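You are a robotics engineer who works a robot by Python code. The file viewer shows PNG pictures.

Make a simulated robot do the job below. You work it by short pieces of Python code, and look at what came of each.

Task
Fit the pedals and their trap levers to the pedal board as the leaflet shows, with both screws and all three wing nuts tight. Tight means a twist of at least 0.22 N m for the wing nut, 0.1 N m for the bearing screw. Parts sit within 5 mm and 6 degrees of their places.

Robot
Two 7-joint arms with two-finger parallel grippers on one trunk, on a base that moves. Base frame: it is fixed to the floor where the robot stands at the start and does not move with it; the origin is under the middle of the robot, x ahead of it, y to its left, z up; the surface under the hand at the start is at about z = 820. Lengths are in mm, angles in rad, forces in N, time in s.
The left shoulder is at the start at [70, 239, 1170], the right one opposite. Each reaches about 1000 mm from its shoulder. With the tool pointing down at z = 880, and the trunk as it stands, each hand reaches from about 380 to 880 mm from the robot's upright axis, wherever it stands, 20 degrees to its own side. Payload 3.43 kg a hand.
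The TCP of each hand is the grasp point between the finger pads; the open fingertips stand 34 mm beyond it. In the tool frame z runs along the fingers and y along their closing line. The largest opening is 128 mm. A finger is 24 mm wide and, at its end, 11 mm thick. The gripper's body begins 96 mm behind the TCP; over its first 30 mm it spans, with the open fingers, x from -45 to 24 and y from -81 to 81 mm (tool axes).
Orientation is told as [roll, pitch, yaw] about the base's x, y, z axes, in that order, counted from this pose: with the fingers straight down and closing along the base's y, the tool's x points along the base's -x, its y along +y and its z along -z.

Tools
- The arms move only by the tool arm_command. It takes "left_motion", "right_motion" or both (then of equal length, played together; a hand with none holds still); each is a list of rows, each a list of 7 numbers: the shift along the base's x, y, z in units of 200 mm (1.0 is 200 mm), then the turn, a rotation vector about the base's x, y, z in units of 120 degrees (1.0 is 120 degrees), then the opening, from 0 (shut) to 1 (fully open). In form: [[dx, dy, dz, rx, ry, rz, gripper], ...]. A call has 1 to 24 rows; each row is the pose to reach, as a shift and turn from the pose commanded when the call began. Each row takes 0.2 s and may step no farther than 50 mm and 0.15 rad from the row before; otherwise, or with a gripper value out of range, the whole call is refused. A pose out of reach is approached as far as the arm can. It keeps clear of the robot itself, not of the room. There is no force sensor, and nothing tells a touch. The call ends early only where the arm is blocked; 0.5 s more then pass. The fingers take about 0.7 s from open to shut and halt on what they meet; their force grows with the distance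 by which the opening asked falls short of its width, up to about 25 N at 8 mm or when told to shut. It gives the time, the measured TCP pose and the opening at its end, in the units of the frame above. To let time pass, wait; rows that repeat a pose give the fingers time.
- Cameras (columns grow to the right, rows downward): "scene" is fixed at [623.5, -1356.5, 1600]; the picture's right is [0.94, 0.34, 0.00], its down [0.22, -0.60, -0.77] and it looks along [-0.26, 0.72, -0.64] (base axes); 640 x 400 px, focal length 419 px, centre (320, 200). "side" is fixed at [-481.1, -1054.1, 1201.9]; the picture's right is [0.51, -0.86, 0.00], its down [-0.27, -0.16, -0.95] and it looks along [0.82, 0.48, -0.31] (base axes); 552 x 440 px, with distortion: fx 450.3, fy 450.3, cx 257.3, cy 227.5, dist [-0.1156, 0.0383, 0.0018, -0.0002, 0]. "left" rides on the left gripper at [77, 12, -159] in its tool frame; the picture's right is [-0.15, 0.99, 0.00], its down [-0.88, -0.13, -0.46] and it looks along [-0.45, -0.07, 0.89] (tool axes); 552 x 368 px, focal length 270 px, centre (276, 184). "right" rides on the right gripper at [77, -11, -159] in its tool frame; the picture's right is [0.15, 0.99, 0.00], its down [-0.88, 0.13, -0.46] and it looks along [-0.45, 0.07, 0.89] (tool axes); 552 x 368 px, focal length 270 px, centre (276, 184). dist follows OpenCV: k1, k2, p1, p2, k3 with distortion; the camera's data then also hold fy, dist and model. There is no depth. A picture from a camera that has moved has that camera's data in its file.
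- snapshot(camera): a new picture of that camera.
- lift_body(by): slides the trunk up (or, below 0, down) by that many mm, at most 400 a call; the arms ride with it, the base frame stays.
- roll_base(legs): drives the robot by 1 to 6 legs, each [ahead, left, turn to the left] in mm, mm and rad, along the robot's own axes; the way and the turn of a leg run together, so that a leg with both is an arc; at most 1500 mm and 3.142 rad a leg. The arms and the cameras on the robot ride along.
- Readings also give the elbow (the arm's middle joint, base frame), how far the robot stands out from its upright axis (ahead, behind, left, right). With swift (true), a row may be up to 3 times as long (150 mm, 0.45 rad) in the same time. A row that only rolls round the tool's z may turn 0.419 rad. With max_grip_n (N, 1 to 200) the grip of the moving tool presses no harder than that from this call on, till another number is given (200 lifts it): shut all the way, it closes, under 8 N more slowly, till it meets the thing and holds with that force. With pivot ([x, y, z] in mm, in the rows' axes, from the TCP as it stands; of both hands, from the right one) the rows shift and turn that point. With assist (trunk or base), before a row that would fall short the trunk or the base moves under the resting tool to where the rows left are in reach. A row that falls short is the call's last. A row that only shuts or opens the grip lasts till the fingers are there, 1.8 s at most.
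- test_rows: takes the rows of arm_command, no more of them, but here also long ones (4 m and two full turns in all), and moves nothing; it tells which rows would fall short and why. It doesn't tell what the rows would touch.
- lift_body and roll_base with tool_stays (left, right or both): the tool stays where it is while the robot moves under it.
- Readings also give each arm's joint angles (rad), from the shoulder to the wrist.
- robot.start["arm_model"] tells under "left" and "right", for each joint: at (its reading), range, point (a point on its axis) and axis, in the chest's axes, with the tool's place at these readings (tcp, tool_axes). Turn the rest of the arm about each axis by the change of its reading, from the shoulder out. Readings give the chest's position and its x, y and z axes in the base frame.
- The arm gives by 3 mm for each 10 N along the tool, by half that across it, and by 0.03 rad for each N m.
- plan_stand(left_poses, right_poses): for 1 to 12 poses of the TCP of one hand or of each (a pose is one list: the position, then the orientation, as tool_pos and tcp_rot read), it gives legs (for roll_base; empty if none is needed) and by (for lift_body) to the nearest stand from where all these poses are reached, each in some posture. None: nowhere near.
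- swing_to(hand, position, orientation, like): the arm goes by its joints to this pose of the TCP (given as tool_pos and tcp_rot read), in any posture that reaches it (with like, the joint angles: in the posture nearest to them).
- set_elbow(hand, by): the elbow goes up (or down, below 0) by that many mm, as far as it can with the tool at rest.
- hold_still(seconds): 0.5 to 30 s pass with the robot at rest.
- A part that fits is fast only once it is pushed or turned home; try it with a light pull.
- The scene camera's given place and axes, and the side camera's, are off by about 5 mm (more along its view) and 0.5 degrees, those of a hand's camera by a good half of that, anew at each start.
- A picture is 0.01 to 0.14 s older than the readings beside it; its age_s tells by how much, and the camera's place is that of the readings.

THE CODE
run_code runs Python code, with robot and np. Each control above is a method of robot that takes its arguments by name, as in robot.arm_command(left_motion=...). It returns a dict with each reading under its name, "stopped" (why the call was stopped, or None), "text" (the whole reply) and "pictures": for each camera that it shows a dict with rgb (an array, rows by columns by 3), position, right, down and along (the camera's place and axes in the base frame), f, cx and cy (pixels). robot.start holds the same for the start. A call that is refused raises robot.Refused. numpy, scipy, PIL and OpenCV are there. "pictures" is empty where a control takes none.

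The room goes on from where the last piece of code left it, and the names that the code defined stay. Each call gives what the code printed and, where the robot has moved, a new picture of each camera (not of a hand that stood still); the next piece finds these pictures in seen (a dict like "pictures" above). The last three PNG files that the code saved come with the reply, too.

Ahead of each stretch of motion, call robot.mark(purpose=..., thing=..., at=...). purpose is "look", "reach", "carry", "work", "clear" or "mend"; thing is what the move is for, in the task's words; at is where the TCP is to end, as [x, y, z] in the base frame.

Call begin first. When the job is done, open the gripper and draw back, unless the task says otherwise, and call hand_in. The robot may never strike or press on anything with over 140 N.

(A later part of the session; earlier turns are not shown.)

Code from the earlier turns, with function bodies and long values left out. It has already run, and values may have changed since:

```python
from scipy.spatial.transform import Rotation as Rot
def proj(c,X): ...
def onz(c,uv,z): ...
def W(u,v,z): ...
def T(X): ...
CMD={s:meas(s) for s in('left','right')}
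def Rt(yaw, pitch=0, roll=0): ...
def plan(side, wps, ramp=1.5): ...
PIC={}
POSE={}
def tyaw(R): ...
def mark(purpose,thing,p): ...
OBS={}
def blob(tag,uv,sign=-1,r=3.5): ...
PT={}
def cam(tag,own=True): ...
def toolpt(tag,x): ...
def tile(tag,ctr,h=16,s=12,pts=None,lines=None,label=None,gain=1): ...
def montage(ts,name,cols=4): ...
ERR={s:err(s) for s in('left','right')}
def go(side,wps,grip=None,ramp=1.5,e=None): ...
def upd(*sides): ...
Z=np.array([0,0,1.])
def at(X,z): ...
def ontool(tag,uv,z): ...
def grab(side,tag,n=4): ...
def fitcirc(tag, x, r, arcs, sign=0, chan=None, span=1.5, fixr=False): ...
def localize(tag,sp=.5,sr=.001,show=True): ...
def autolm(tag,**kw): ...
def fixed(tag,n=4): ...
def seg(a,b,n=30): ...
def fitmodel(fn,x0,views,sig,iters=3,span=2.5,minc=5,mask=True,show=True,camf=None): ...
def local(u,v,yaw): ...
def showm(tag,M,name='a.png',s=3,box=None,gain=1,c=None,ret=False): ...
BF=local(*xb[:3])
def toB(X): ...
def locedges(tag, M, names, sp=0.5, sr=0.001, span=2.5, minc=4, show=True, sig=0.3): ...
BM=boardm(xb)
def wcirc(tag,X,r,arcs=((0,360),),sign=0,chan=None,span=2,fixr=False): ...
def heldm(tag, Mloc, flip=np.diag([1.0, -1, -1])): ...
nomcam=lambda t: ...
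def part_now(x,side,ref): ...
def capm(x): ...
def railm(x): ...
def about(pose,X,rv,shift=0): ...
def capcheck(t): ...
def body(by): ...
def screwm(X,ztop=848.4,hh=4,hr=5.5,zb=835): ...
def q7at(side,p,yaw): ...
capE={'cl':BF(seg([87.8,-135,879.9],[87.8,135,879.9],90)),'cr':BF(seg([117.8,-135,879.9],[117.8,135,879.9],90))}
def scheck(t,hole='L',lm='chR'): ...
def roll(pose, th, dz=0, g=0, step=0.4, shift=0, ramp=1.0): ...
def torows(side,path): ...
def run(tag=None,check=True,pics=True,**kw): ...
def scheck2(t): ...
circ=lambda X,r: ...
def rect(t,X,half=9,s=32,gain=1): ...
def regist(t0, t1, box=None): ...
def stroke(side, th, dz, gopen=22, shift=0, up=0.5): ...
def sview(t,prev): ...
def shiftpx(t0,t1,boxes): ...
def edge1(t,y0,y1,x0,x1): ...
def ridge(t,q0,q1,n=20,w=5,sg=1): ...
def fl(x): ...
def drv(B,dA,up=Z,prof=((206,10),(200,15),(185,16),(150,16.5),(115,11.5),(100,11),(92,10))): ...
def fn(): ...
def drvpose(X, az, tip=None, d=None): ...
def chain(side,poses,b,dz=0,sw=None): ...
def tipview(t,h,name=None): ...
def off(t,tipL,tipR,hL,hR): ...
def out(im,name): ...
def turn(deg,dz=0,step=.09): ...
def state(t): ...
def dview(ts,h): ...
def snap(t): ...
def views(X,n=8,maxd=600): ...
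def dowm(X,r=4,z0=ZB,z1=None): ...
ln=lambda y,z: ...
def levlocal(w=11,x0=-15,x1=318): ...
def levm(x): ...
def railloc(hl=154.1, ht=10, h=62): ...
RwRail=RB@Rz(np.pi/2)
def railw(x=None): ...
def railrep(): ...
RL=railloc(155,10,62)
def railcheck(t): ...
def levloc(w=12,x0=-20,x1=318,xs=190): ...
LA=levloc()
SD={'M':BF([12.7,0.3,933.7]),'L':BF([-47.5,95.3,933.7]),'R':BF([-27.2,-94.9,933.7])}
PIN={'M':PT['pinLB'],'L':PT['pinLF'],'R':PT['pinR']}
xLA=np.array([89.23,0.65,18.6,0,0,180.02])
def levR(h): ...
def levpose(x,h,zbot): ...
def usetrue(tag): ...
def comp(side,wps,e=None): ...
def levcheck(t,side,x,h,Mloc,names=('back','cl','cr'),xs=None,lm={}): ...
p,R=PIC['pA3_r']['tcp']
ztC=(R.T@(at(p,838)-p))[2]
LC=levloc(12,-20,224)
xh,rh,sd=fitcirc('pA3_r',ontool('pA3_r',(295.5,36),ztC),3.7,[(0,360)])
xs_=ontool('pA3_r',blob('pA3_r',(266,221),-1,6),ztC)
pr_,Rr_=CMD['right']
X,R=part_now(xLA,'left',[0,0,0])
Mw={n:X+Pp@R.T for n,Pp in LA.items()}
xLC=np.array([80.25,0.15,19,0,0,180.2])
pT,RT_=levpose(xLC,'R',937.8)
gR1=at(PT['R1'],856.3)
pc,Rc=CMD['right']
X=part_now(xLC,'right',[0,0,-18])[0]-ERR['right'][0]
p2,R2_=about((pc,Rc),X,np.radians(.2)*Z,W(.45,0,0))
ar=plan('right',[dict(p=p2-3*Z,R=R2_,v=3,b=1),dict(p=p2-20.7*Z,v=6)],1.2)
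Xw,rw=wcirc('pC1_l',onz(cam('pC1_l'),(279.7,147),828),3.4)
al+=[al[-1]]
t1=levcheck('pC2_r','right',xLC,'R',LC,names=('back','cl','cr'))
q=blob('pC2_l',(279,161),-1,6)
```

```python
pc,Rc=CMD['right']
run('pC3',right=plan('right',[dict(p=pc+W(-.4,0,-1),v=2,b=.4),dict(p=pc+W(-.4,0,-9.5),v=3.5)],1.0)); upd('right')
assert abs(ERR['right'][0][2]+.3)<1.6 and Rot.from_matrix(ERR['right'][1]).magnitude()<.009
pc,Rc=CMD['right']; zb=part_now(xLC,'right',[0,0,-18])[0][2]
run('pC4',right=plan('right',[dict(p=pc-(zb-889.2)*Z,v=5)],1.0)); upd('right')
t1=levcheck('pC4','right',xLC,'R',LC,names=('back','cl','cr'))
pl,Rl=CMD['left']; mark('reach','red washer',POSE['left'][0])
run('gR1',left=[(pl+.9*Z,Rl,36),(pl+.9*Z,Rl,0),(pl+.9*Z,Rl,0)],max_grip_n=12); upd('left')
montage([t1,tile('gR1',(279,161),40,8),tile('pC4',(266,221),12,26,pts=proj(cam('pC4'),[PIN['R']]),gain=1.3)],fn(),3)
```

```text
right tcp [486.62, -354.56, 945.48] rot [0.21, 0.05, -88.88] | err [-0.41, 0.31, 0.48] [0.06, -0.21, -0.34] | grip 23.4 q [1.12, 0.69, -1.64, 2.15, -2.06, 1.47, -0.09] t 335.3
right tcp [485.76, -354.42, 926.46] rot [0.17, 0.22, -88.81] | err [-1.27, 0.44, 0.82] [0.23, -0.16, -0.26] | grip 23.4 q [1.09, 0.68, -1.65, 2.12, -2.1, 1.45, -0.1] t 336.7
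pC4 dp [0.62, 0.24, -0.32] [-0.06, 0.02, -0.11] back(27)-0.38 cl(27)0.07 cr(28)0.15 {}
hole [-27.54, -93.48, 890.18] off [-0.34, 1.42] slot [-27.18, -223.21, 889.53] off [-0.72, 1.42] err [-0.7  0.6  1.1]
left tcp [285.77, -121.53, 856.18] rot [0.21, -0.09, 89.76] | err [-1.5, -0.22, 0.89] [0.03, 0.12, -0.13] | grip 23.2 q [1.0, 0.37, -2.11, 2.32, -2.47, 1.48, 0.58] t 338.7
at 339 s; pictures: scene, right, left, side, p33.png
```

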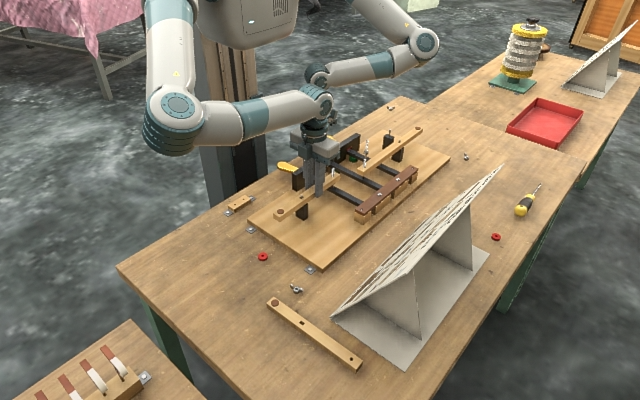

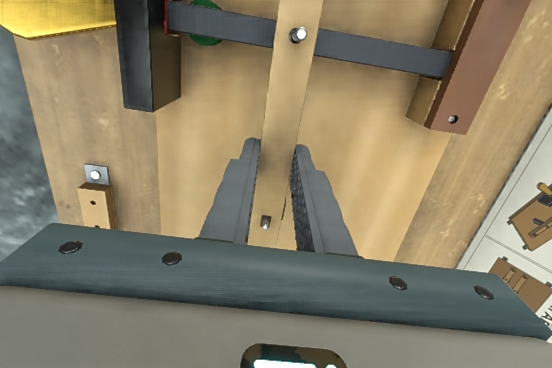

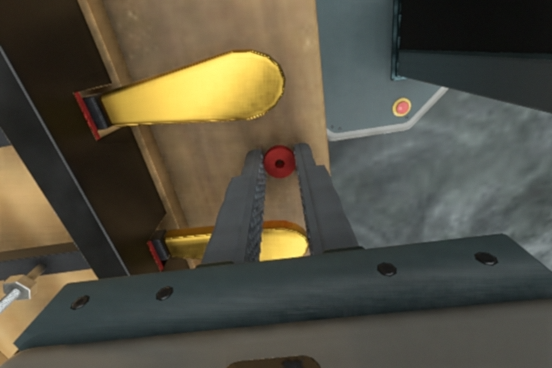

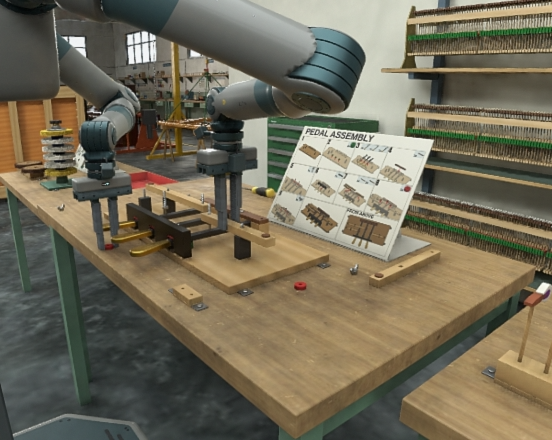

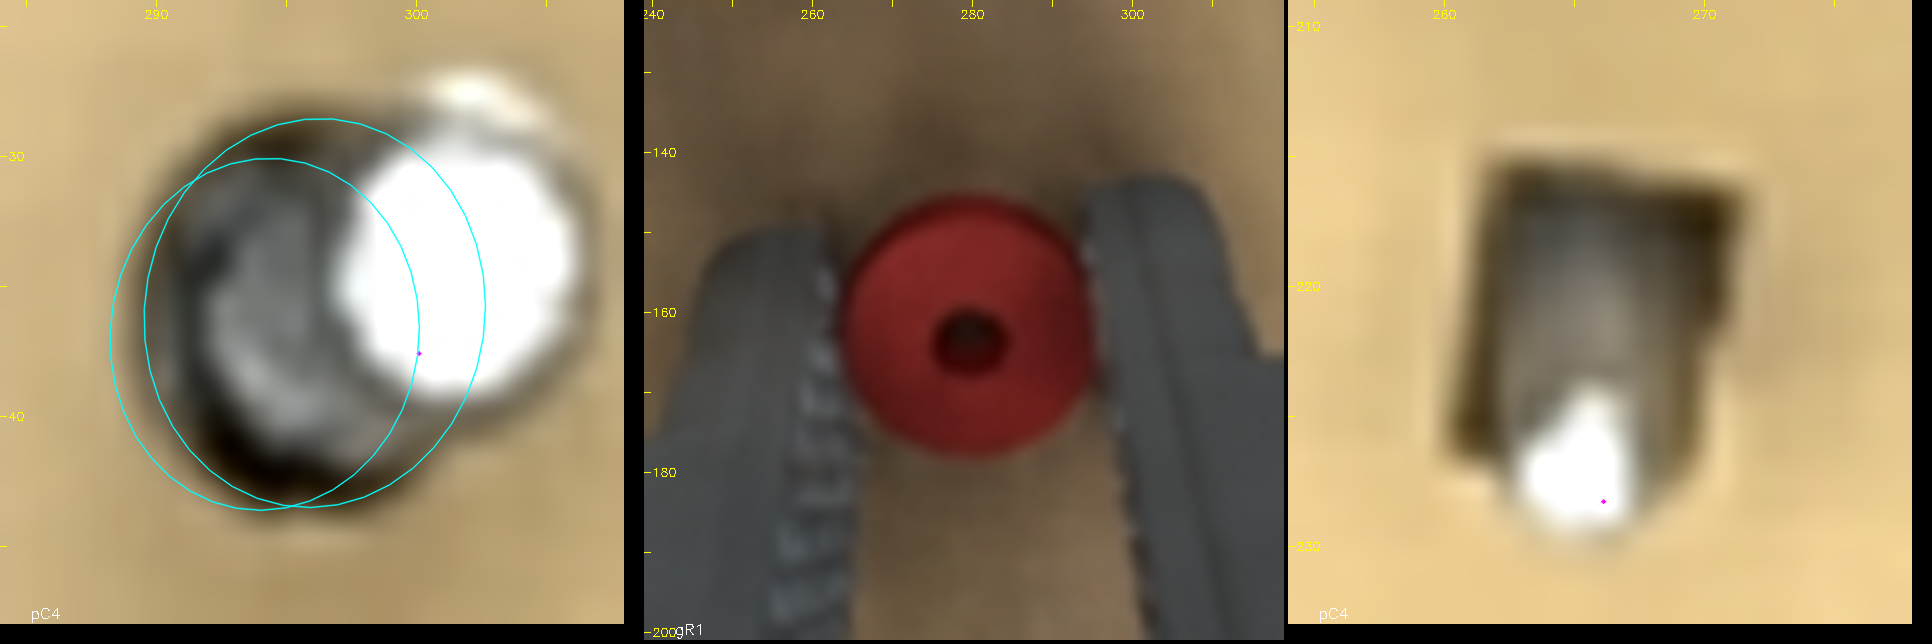

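```python
p,R=POSE['left']; zw=p[2]-828; xw1,rw,sd=fitcirc('gR1',ontool('gR1',(279.7,164),zw),3.4,[(0,360)]); print(xw1,rw,sd)
dirB=(PT['Bs']-PT['Br'])*[1,1,0]; dirB/=np.linalg.norm(dirB); yB=np.degrees(np.arctan2(T(dirB)[1],T(dirB)[0]))%360; gB=at(PT['Br']+dirB*102,857.5); print(yB,T(gB))
pc,Rc=CMD['right']; mark('clear','short trap lever',pc+50*Z)
run(None,right=[(pc+.8*Z,Rc,42)],pics=False)
ERR['right']=(W(0.3,-.3,-.4),np.eye(3)); mark('reach','short trap lever',gB)
ar=go('right',[dict(p=pc+48*Z,v=25,b=22),dict(p=W(620,-560,965),R=Rt(325),b=60),dict(p=gB+W(-15,0,78),R=Rt(yB+180),g=44,b=25),dict(p=gB+40*Z,v=22)])
al=go('left',[dict(p=p+W(0,0,45),v=18,b=20),dict(p=W(335,-115,950),v=30,b=25),dict(p=W(415,-60,988),R=Rt(105),v=35,b=40),dict(p=W(435,80,988),R=Rt(135),b=50),dict(p=W(435,290,985),R=Rt(180))])
print(len(al),len(ar)); run('hB',left=al,right=ar); upd('left','right')
autolm('hB_r',Bs=-4.5,N1=-3,Br=-3.5); localize('hB_r')
xB=fitmodel(levm,[*T(PT['Br'])[:2],yB,12,-20,224],[('hB_r',['l','r'])],[.01,.3,.2,.3,.01,.01])
montage([showm('hB_r',levm(xB),s=3,box=(100,0,450,260),ret=True),tile('hB_l',(279,161),40,8)],fn(),2)
```

```text
[ 0.2  0.2 28.2] 3.4608754627672136 0.08
182.29117406256893 [ 748.8 -649.6  857.5]
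19 17
left tcp [436.5, 291.59, 984.92] rot [-0.0, 0.05, 179.87] | err [0.0, 1.37, 0.81] [0.04, 0.07, -0.26] | grip 23.2 q [1.24, 1.48, -1.73, 2.12, -1.87, 1.17, 0.7] t 344.7
right tcp [748.05, -649.72, 898.07] rot [-0.08, 0.23, 2.08] | err [-0.44, -0.4, 0.17] [-0.09, 0.22, -0.21] | grip 43.0 q [1.22, 0.72, -1.64, 0.95, -1.62, 1.18, -2.93] t 344.7
hB_r dp [0.16, 0.37, -0.74] [-0.01, -0.01, -0.01] {'Bs': [0.1, 2.1], 'N1': [0.1, -0.4], 'Br': [-0.4, -0.1]}
x [850.71, -645.3, 182.48, 11.96, -20.0, 224.0] 
sd [0.01, 0.18, 0.08, 0.08, 0.01, 0.01]
hB_r:l(81) -0.04  hB_r:r(82) -0.03
at 345 s; pictures: scene, right, left, side, p34.png
```

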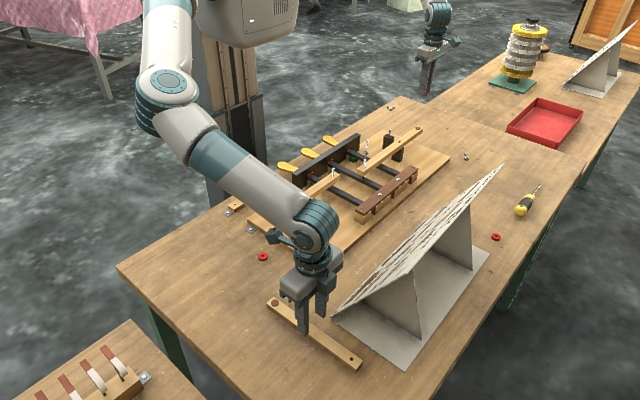

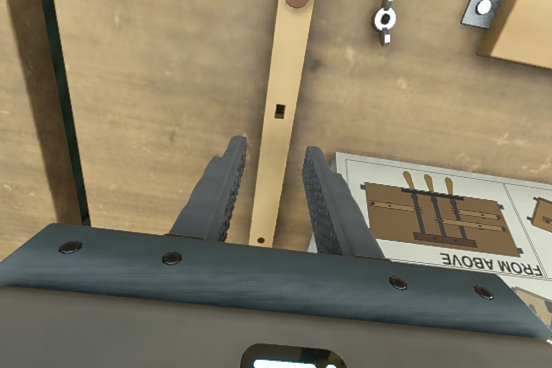

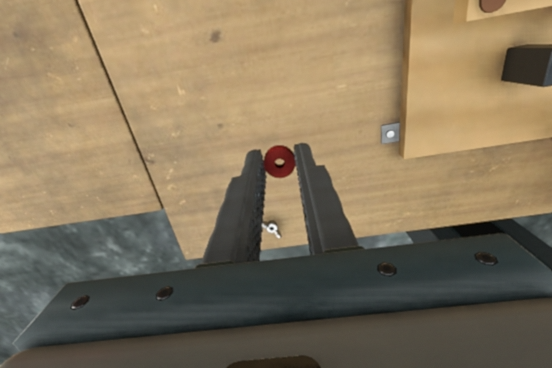

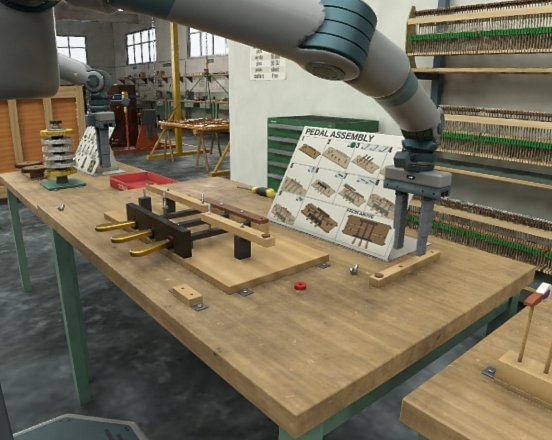

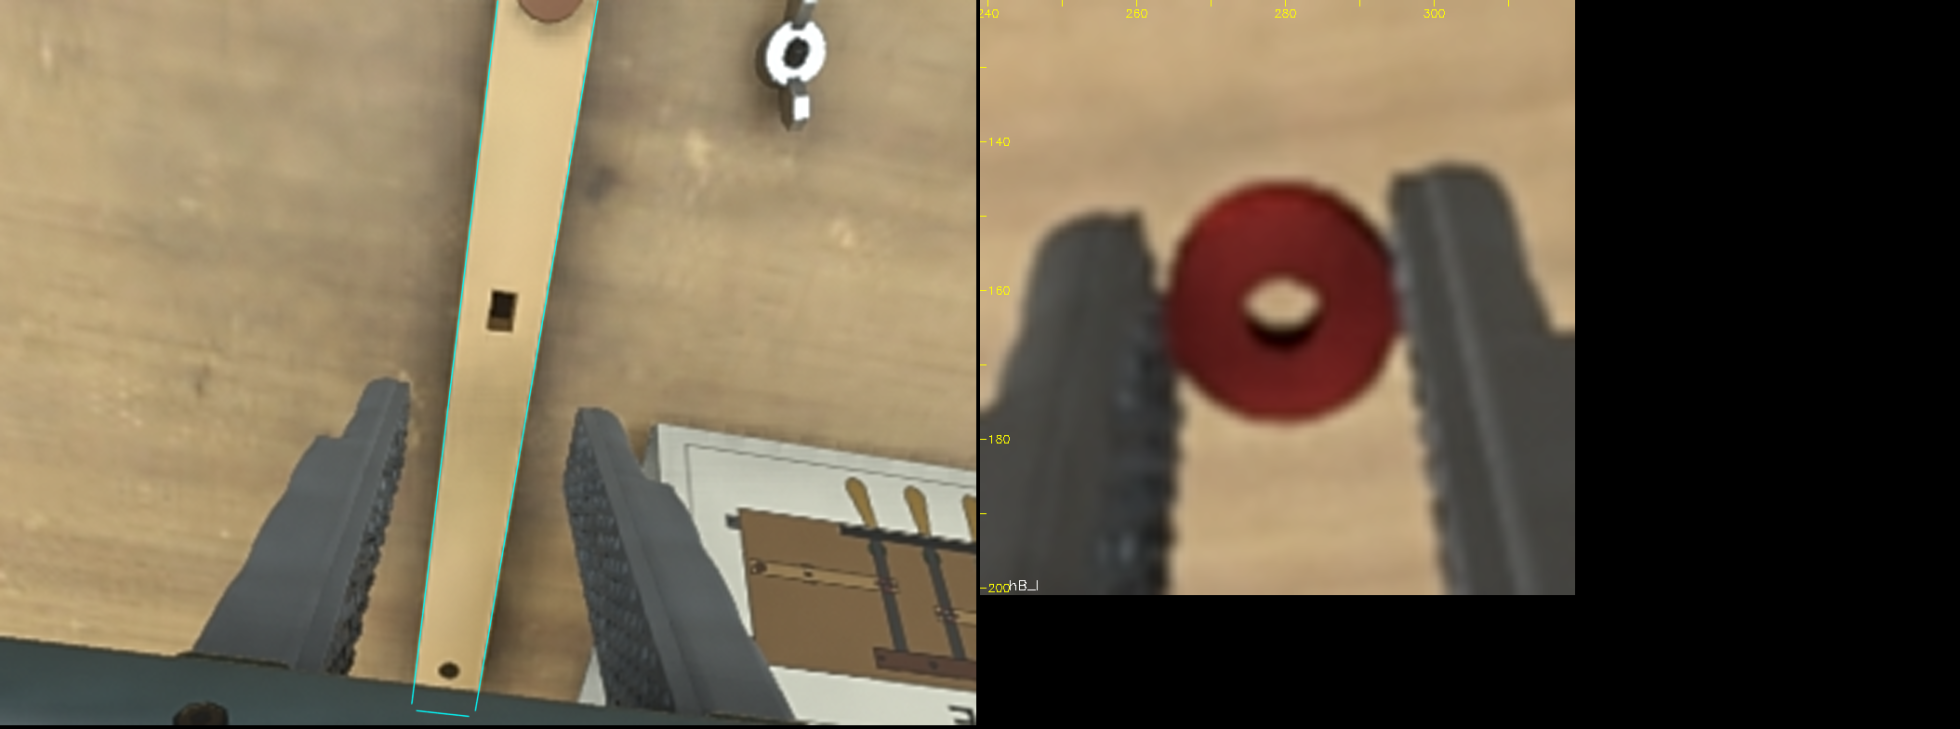

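```python
def slotm(x=130,l=6,w=4):
    return dict(sa=seg([x-l,-w+1,0],[x-l,w-1,0],6),sb=seg([x+l,-w+1,0],[x+l,w-1,0],6),sl=seg([x-l+1,w,0],[x+l-1,w,0],8),sr=seg([x-l+1,-w,0],[x+l-1,-w,0],8))
OBS['hB_r','Bs']=(np.array([280.2,111.5]),.3); localize('hB_r')
xB=fitmodel(levm,[*T(onz(cam('hB_r'),OBS['hB_r','Br'][0],838))[:2],yB,12,-20,224],[('hB_r',['l','r'])],[.01,.3,.2,.3,.01,.01])
print(T(onz(cam('hB_r'),(280.2,111.5),838)))
gB=at(local(*xB[:3])([102,0,0]),857.3)
a=go('right',[dict(p=gB,R=Rt(xB[2]+180),v=13)]); a+=[a[-1]]; a+=[(a[-1][0],a[-1][1],0)]*2
run('gB',right=a); upd('right')
p,R=POSE['right']; ztB=(R.T@(at(p,838)-p))[2]
LB={**levloc(12,-20,224),**slotm()}
xLB=fitmodel(heldm('gB',LB),[-102,0,ztB,0,0,0],[('gB',['l','r','sa','sb','sl','sr'])],[2,.5,.01,.01,.01,1],camf=nomcam,mask=False)
montage([showm('gB',heldm('gB',LB)(xLB),s=3,box=(180,0,380,260),ret=True,c=nomcam('gB')),tile('gB',(281,124),14,24,lines=[proj(nomcam('gB'),m) for m in heldm('gB',slotm())(xLB).values()])],fn(),2)
```

```text
hB_r dp [0.08, 0.3, -0.83] [-0.01, -0.01, -0.02] {'Bs': [-0.0, 1.1], 'N1': [0.2, -0.2], 'Br': [-0.2, -0.1]}
x [850.29, -645.36, 182.5, 11.96, -20.0, 224.0] 
sd [0.01, 0.17, 0.08, 0.08, 0.01, 0.01]
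hB_r:l(81) -0.02  hB_r:r(82) -0.00
[ 719.8 -650.9  838. ]
right tcp [749.73, -651.01, 855.71] rot [0.15, -0.06, 2.6] | err [0.75, -1.52, -0.56] [0.08, 0.17, -0.12] | grip 23.0 q [1.15, 0.66, -1.62, 0.82, -1.6, 1.12, -3.01] t 347.0
x [-101.67, -0.12, 17.71, 0.0, -0.0, 0.07] 
sd [0.2, 0.19, 0.01, 0.01, 0.01, 0.08]
gB:l(70) -0.20  gB:r(72) 0.30  gB:sa(6) -0.72  gB:sb(6) 0.64  gB:sl(8) -0.64  gB:sr(8) 0.35
at 347 s; pictures: scene, right, side, p35.png
```

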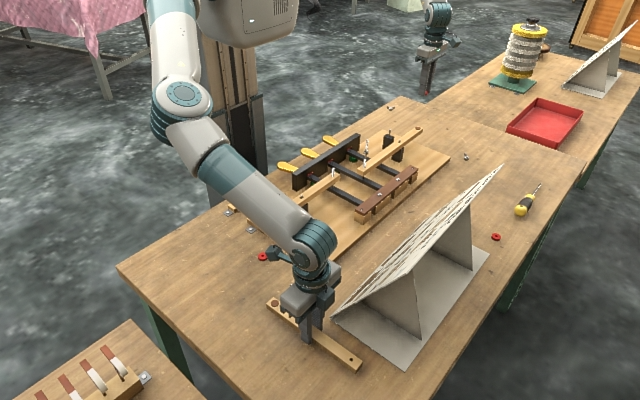

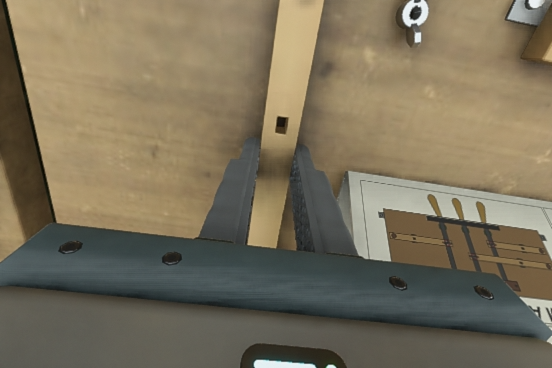

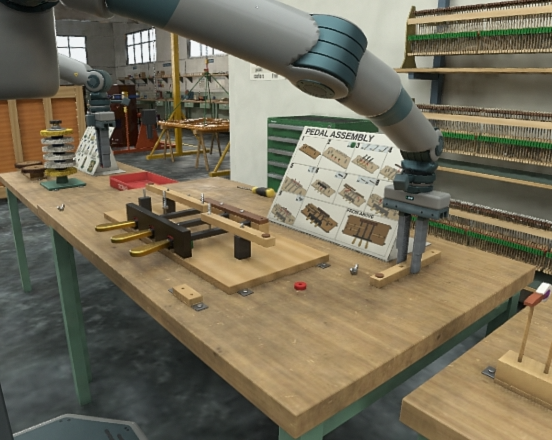

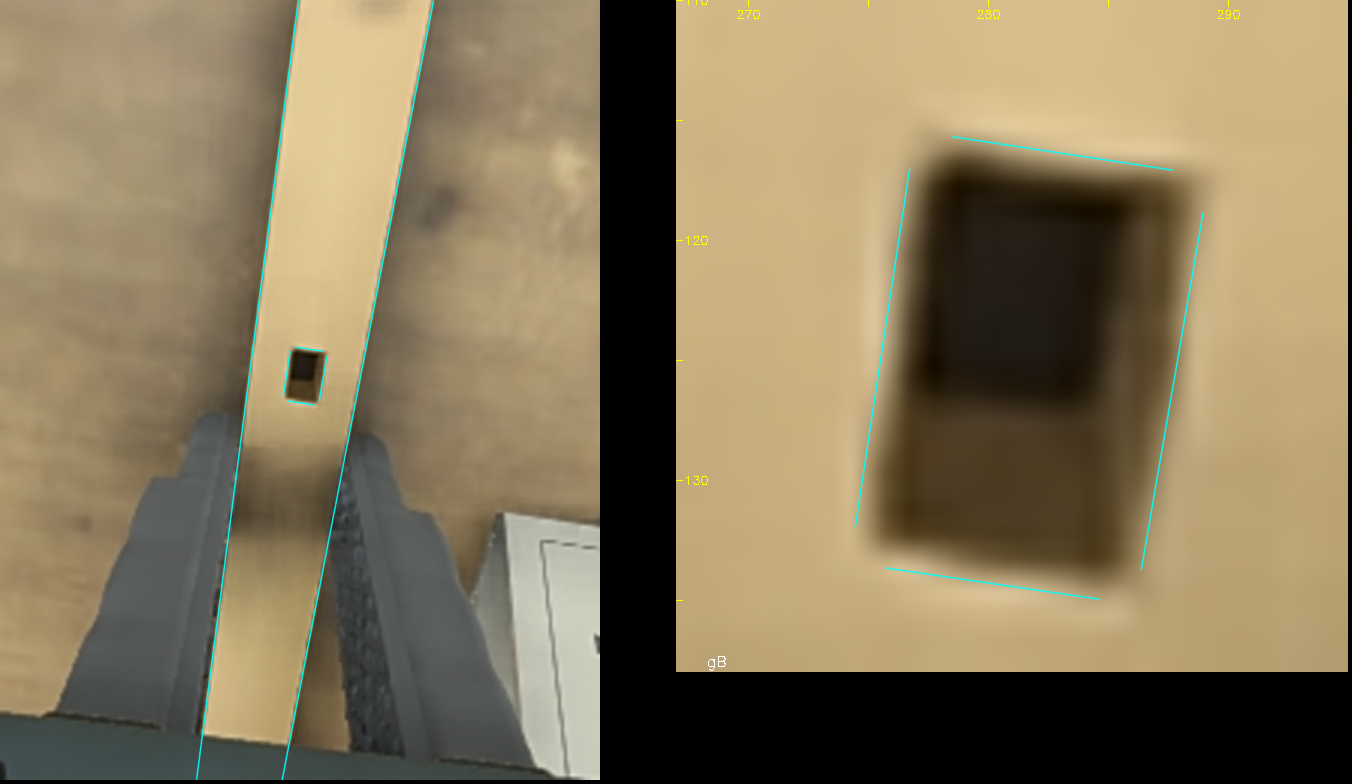

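```python
p,R=POSE['right']; pT,RT_=levpose(xLB,'L',938.0); print(T(pT),tyaw(RT_))
mark('carry','short trap lever',levpose(xLB,'L',890.5)[0])
a=go('right',[dict(p=p+W(-3,0,42),R=R,v=18,b=20),dict(p=W(665,-635,965),R=Rt(358),v=40,b=50),dict(p=W(560,-480,994),R=Rt(322),b=70),dict(p=W(485,-200,994),R=Rt(282),b=70),dict(p=pT+W(2,-18,16),R=RT_,b=15),dict(p=pT,v=9)],e=(W(.2,-.3,-.5),np.eye(3))); a+=[a[-1]]
print(len(a)); run('pB1',right=a); upd('right'); grab('right','pB1',8)
c=cam('pB1'); print({n:proj(c,PT[n]).round(1).tolist() for n in('pinLB','pinLF','N2','bBL','sL','cpL')})
```

```text
[461.4  16.4 973.7] [  0.    0.  -89.2]
25
right tcp [459.97, 16.64, 973.14] rot [0.22, -0.04, -89.1] | err [-1.21, -0.01, -1.07] [-0.04, -0.22, 0.09] | grip 23.0 q [1.12, -0.2, -1.6, 1.56, -2.02, 1.62, 0.16] t 353.3
{'pinLB': [[343.9, 163.4]], 'pinLF': [[282.0, 112.7]], 'N2': [[555.7, -45.5]], 'bBL': [[464.1, -9.6]], 'sL': [[378.3, 268.3]], 'cpL': [[400.0, 209.8]]}
at 353 s; pictures: scene, right, side
```

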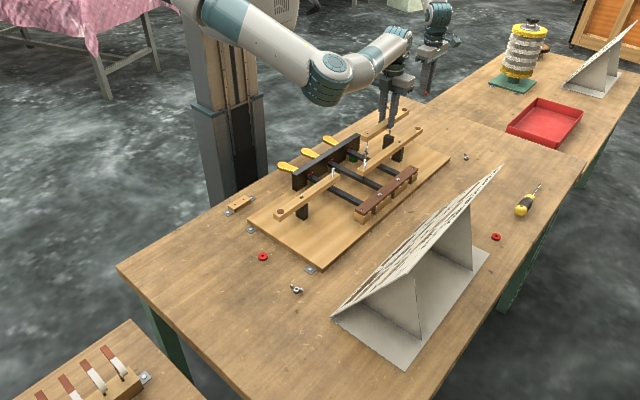

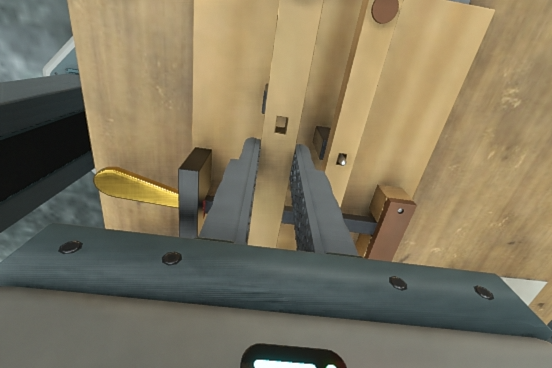

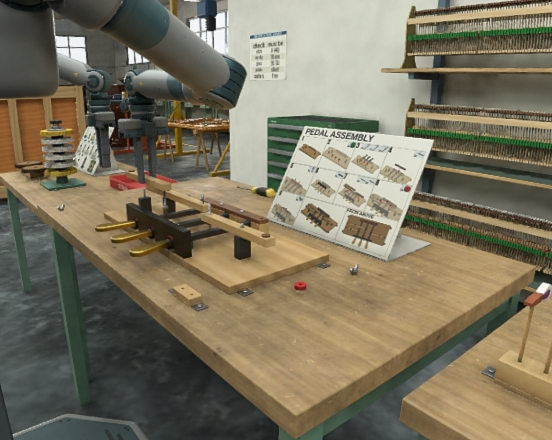

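```python
railF={n:BF([-123,0,899.6])+Pp@RwRail.T for n,Pp in RL.items()}
WM={**BM,**capE,'rtl':railF['tl'],'rtf':railF['tf'],'rtb':railF['tb']}
def chkB(t):
    autolm(t,pinLB=2.5); locedges(t,WM,['front','back','left','cl','cr','rtl'],minc=3)
    a=part_now(xLB,'right',[0,0,-18])[0]; b=part_now(xLB,'right',[130,0,-18])[0]
    print('hole',np.round(toB(a),2).tolist(),'off',np.round(toB(a)[:2]-toB(SD['L'])[:2],2).tolist(),'slot',np.round(toB(b),2).tolist(),'off',np.round(toB(b)[:2]-toB(PIN['L'])[:2],2).tolist(),'err',T(ERR['right'][0]))
chkB('pB1')
xLB=fitmodel(heldm('pB1',LB),xLB,[('pB1',['l','r','sa','sb','sl','sr'])],[2,.5,.01,.01,.01,1],camf=nomcam,mask=False,minc=4)
chkB('pB1')
showm('pB1',{**WM,**heldm('pB1',LB)(xLB),'p':np.array(circ(PT['pinLB'],2)),'c':np.array(circ(at(PT['cpL'],879.9),3.3))},fn(),s=3,box=(60,0,552,260))
fixed('sceneX',8); fixed('sideX',8); X,R=part_now(xLB,'right',[0,0,0]); Mw={n:X+Pp@R.T for n,Pp in LB.items()}; Mw['s']=np.array([SD['L'],SD['L']-40*Z])
montage([showm('sceneX',Mw,s=14,box=(355,110,405,160),ret=True),showm('sideX',Mw,s=14,box=(135,165,185,215),ret=True)],fn(),2)
```

```text
pB1 dp [0.67, 0.54, 0.39] [0.07, -0.04, 0.1] front(28)0.17 back(38)-0.30 left(7)-0.01 cl(12)0.15 cr(20)0.10 rtl(6)-0.21 {'pinLB': [-0.3, -0.3]}
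hole [-47.5, 94.83, 937.61] off [-0.0, -0.47] slot [-48.0, 224.83, 937.36] off [-0.46, -0.17] err [-0.3 -0.7 -1.1]
x [-101.46, -0.23, 17.71, 0.0, -0.0, -0.01] 
sd [0.14, 0.2, 0.01, 0.01, 0.01, 0.09]
pB1:l(63) -0.45  pB1:r(71) 0.62  pB1:sa(6) -0.63  pB1:sb(6) 0.53  pB1:sl(8) -0.22  pB1:sr(8) 0.11
pB1 dp [0.66, 0.53, 0.39] [0.07, -0.04, 0.1] front(28)0.18 back(38)-0.30 left(7)-0.01 cl(12)0.16 cr(20)0.09 rtl(6)-0.19 {'pinLB': [-0.3, -0.3]}
hole [-47.62, 95.05, 937.62] off [-0.12, -0.25] slot [-48.28, 225.05, 937.36] off [-0.74, 0.05] err [-0.3 -0.7 -1.1]
at 353 s; pictures: p36.png, p37.png
```

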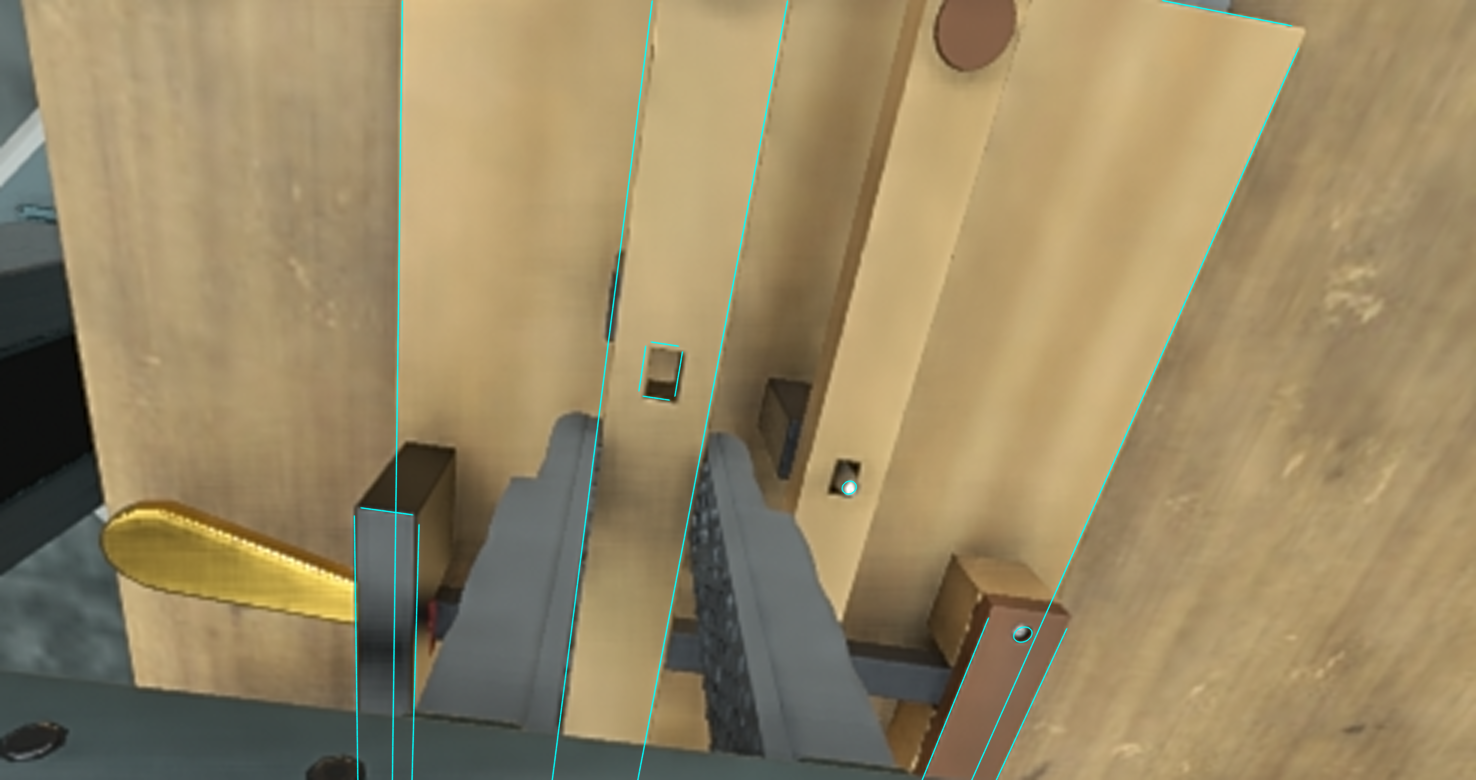

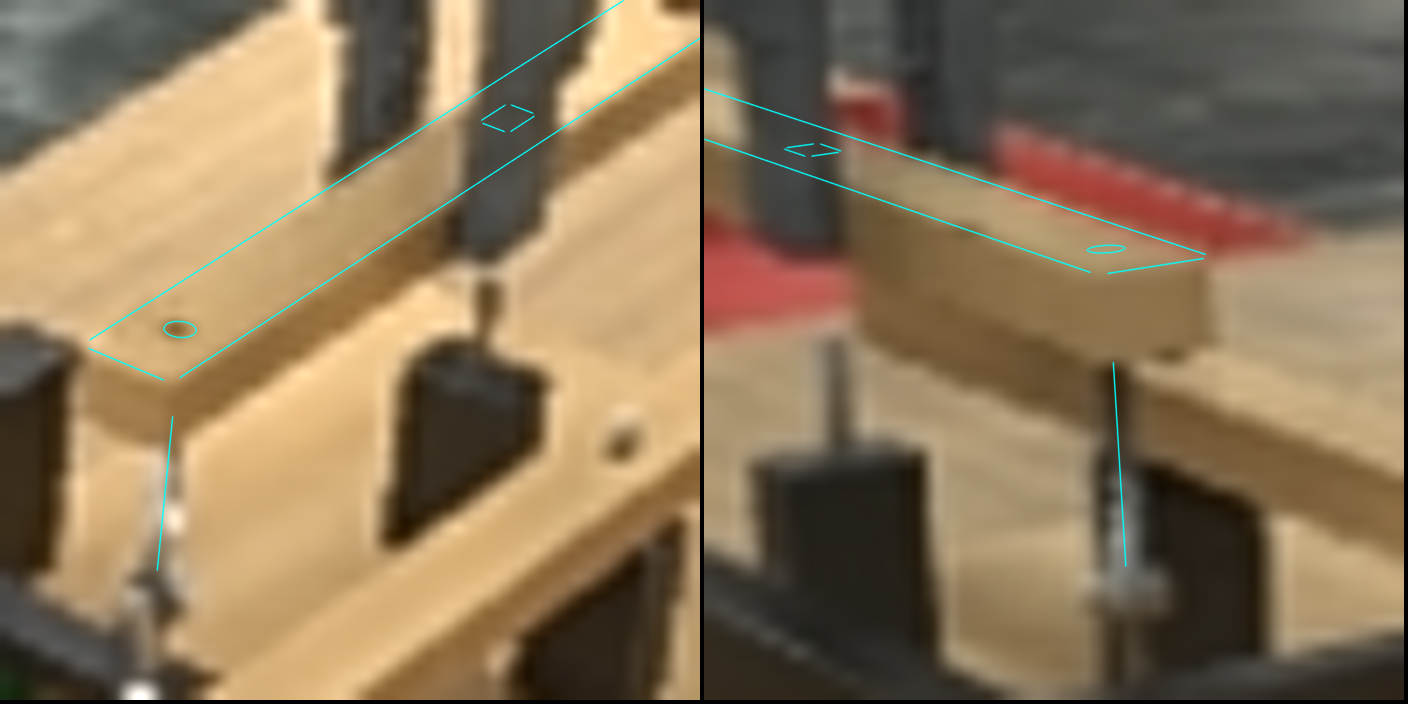

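```python
pc,Rc=CMD['right']; X=part_now(xLB,'right',[0,0,-18])[0]-ERR['right'][0]
p2,R2_=about((pc,Rc),X,np.radians(-.2)*Z,W(.15,.3,0))
run('pB2',right=plan('right',[dict(p=p2-1.5*Z,R=R2_,v=2,b=.5),dict(p=p2-10*Z,v=3)],1.0)); upd('right'); chkB('pB2')
x=fitmodel(heldm('pB2',LB),xLB,[('pB2',['l','r','sa','sb','sl','sr'])],[2,.5,.01,.01,.01,1],camf=nomcam,mask=False,minc=4)
def extB():
    fixed('sceneX',8); fixed('sideX',8); X,R=part_now(xLB,'right',[0,0,0]); Mw={n:X+Pp@R.T for n,Pp in LB.items()}
    montage([showm('sceneX',Mw,s=14,box=(355,115,405,165),ret=True),showm('sideX',Mw,s=14,box=(135,170,185,220),ret=True)],fn(),2)
extB()
```

```text
right tcp [462.04, 16.46, 963.57] rot [0.08, -0.14, -89.56] | err [0.36, -0.49, -0.64] [-0.14, -0.08, -0.17] | grip 23.0 q [1.11, -0.19, -1.61, 1.54, -2.03, 1.6, 0.16] t 354.7
pB2 dp [-0.39, 0.49, 0.57] [0.08, 0.02, 0.06] front(27)0.14 back(39)-0.28 left(2)0.03 cl(12)0.10 cr(18)0.14 rtl(6)-0.03 {'pinLB': [-0.6, -0.2]}
hole [-47.81, 94.49, 928.1] off [-0.31, -0.81] slot [-47.29, 224.49, 927.58] off [0.25, -0.51] err [ 0.  -1.5 -0.8]
x [-101.58, -0.14, 17.71, 0.0, -0.0, -0.05] 
sd [0.19, 0.2, 0.01, 0.01, 0.01, 0.09]
pB2:l(63) -0.50  pB2:r(71) 0.59  pB2:sa(6) -0.73  pB2:sb(6) 0.60  pB2:sl(8) -0.38  pB2:sr(8) 0.06
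at 355 s; pictures: scene, right, side, p38.png
```

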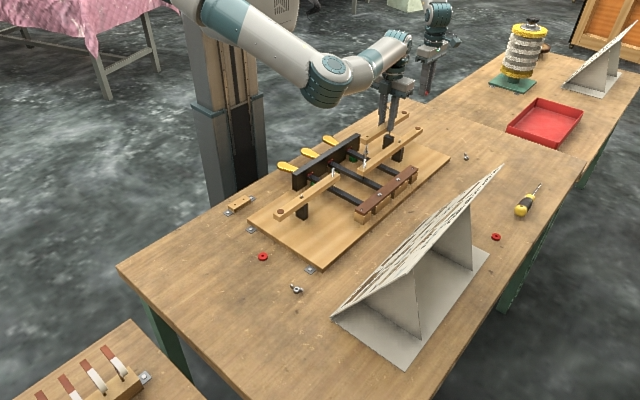

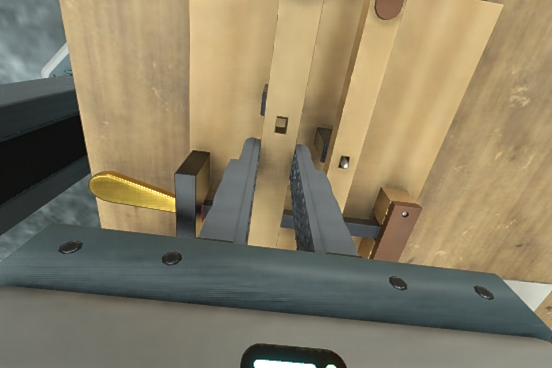

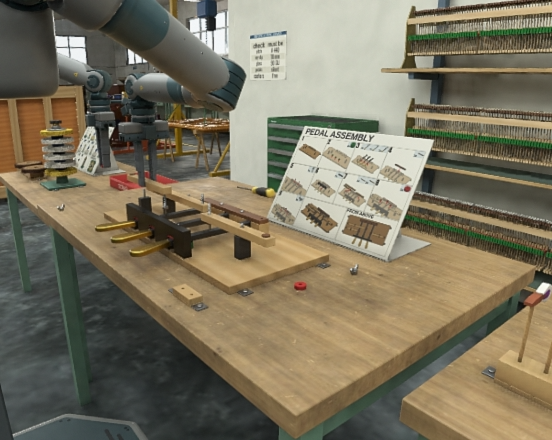

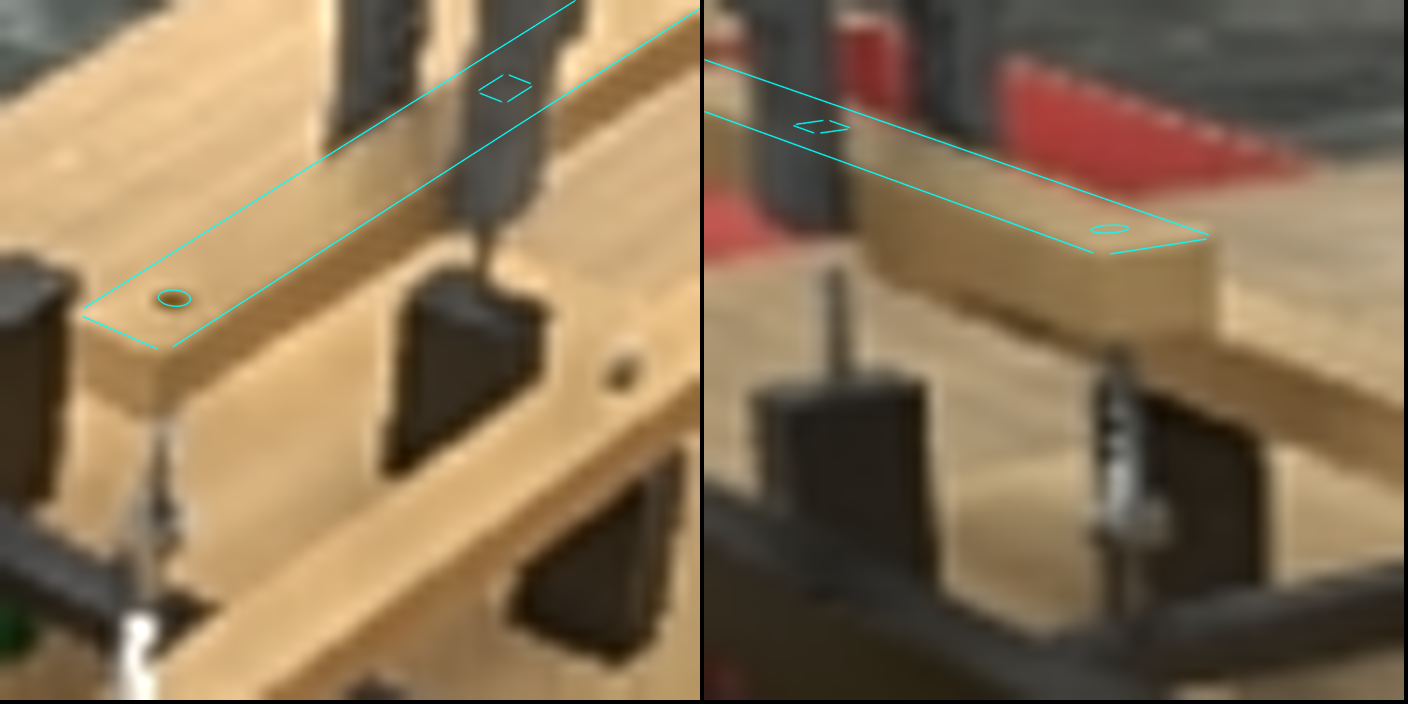

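```python
pc,Rc=CMD['right']
run('pB3',right=plan('right',[dict(p=pc+W(0,.4,-10.5),v=5,b=2),dict(p=pc+W(0,.4,-20),v=3.5)],1.0)); upd('right'); chkB('pB3')
assert abs(ERR['right'][0][2]+.6)<1.7 and Rot.from_matrix(ERR['right'][1]).magnitude()<.009
pc,Rc=CMD['right']; zb=part_now(xLB,'right',[65,0,-18])[0][2]
run('pB4',right=plan('right',[dict(p=pc-(zb-889.0)*Z,v=5)],1.0)); upd('right'); chkB('pB4'); extB()
```

```text
right tcp [461.08, 17.16, 943.77] rot [0.07, -0.14, -89.56] | err [-0.6, -0.2, -0.43] [-0.14, -0.07, -0.16] | grip 23.0 q [1.09, -0.2, -1.64, 1.51, -2.05, 1.57, 0.14] t 356.3
pB3 dp [0.12, 0.61, 0.54] [0.08, -0.0, 0.06] front(28)0.15 back(40)-0.33 cl(12)0.23 cr(13)0.15 rtl(6)-0.09 {'pinLB': [-0.6, -0.2]}
hole [-48.15, 95.18, 908.38] off [-0.65, -0.12] slot [-47.66, 225.18, 907.85] off [-0.12, 0.18] err [-0.3 -1.2 -0.5]
right tcp [461.02, 17.15, 926.17] rot [0.08, -0.14, -89.62] | err [-0.66, -0.21, 1.08] [-0.14, -0.08, -0.23] | grip 23.0 q [1.07, -0.2, -1.66, 1.48, -2.07, 1.55, 0.13] t 357.6
pB4 dp [0.13, 0.77, 0.76] [0.14, -0.0, 0.1] front(26)0.09 back(40)-0.35 cl(8)0.15 cr(8)0.14 rtl(5)-0.09 {'pinLB': [-0.4, -0.2]}
hole [-48.2, 94.76, 890.83] off [-0.7, -0.54] slot [-47.64, 224.76, 890.18] off [-0.1, -0.24] err [-0.3 -1.6  0.9]
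at 358 s; pictures: scene, right, side, p39.png
```

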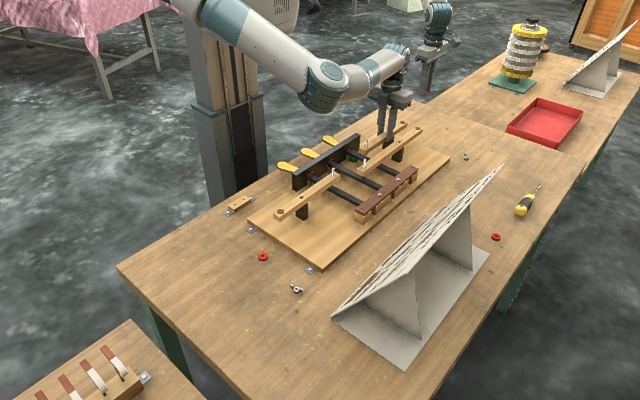

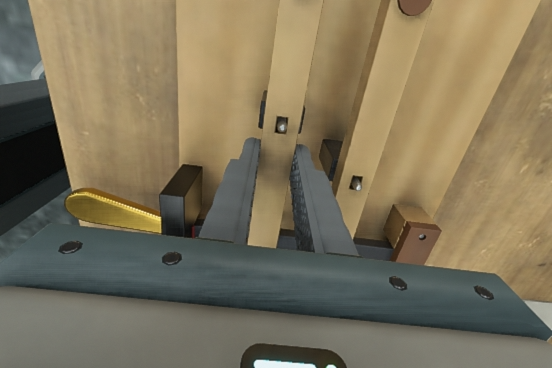

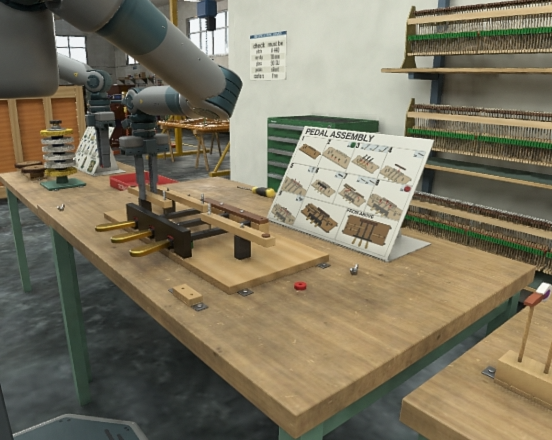

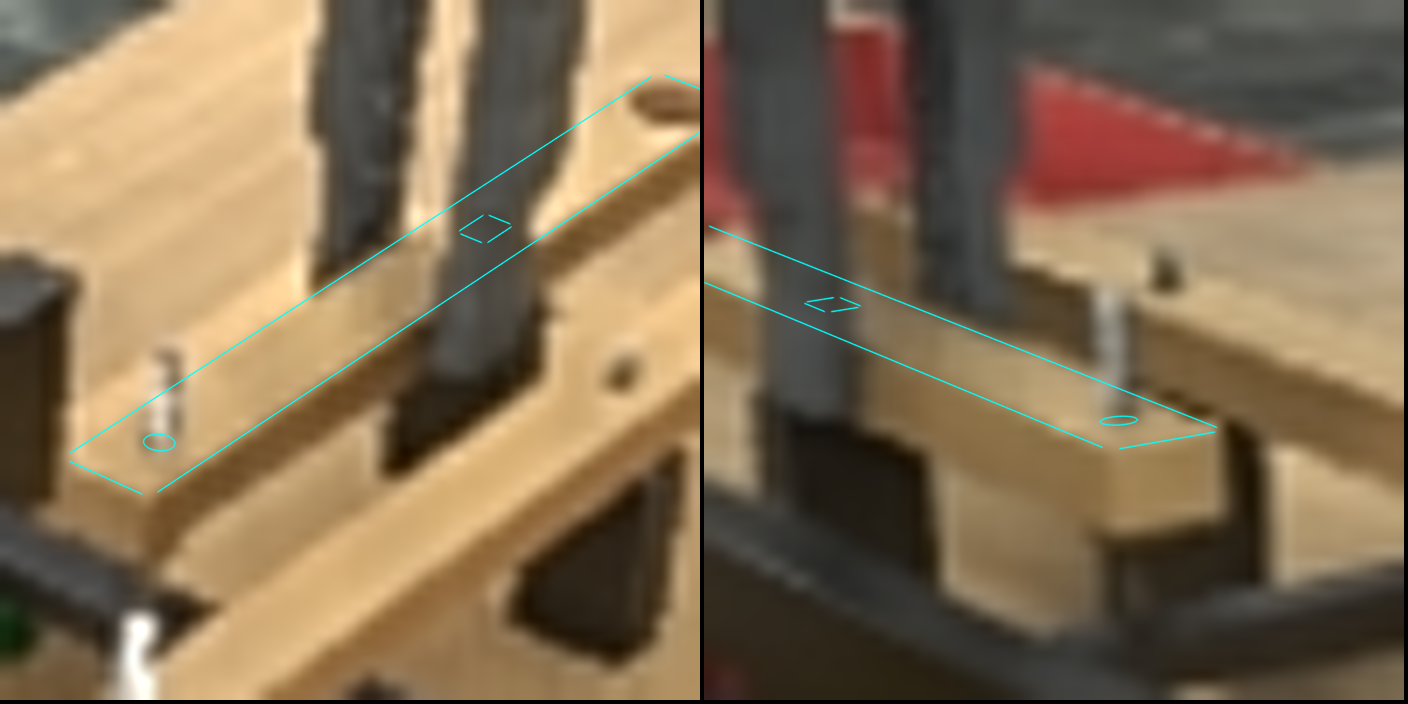

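```python
pc,Rc=CMD['right']; mark('clear','short trap lever',pc+60*Z)
run(None,right=[(pc+1.2*Z,Rc,40)],pics=False)
ERR['right']=(W(0,-.3,-.5),np.eye(3)); ERR['left']=(W(-.3,.5,.6),np.eye(3))
grab('left','x'); xw1,rw,sd=fitcirc('x',ontool('x',(279.7,163.3),28.2),12,[(-60,60),(120,240)]); print(xw1,rw,sd)
xw1=np.array([0.2,0.2,28.2])
def washpose(x,h,zbot,yaw): R=Rt(yaw); return at(SD[h],zbot)-R@(x+[0,0,8]),R
pT,RT_=washpose(xw1,'L',937,180); gR2=at(PT['R2'],856.3)
mark('carry','red washer',washpose(xw1,'L',908.5,180)[0])
ar=go('right',[dict(p=pc+60*Z,R=Rt(270),v=28,b=25),dict(p=W(485,-300,988),b=60),dict(p=gR2+W(-3,45,118),b=45),dict(p=gR2+36*Z,v=28)])
al=[(*CMD['left'],0)]*4+go('left',[dict(p=W(462,60,990),b=60),dict(p=pT+W(0,18,13),R=RT_,v=40,b=13),dict(p=pT,v=9)]); al+=[al[-1]]
print(len(al),len(ar)); run('pW1',left=al,right=ar); upd('left','right')
def washcheck(t,side,x,h,names=('front','cl','cr','rtf','rtb'),lm={}):
    grab(side,t,8); autolm(t,**lm); locedges(t,WM,list(names),minc=3)
    p,R=POSE[side]; b=p+R@(x+[0,0,8]); print('bottom',np.round(toB(b),2).tolist(),'off',np.round(toB(b)[:2]-toB(SD[h])[:2],2).tolist(),'err',T(ERR[side][0]))
    c0=cam(t,False); ring=lambda z,r:proj(c0,toolpt(t,np.array(circ(x+[0,0,z],r))))
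    return tile(t,ring(4,1).mean(0),20,18,lines=[ring(0,3.4),ring(8,3.4),ring(0,12)],pts=proj(cam(t),[SD[h]]),gain=1.3)
t1=washcheck('pW1_l','left',xw1,'L')
montage([t1,tile('pW1_r',proj(cam('pW1_r'),PT['R2'])[0],26,12,pts=proj(cam('pW1_r'),[PT['R2']]))],fn(),2)
```

```text
[ 1.6  0.4 28.2] 12.662118835105998 0.35
18 19
left tcp [462.84, -85.41, 973.15] rot [0.0, 0.07, 179.85] | err [0.05, 0.19, 0.55] [-0.0, -0.07, -0.15] | grip 23.2 q [1.18, 0.59, -1.69, 2.22, -2.03, 1.51, 1.66] t 364.0
right tcp [507.81, -570.54, 892.55] rot [0.15, -0.05, -89.98] | err [-0.11, -0.92, -0.25] [-0.05, -0.15, 0.02] | grip 40.1 q [1.01, 1.1, -1.61, 1.96, -2.04, 1.19, -0.61] t 364.0
pW1_l dp [-0.04, -0.28, -0.07] [0.01, -0.0, 0.01] front(35)-0.04 rtf(62)-0.33 rtb(63)0.53 {}
bottom [-46.88, 94.98, 936.9] off [0.62, -0.32] err [0.3 0.2 0.5]
at 364 s; pictures: scene, right, left, side, p40.png
```

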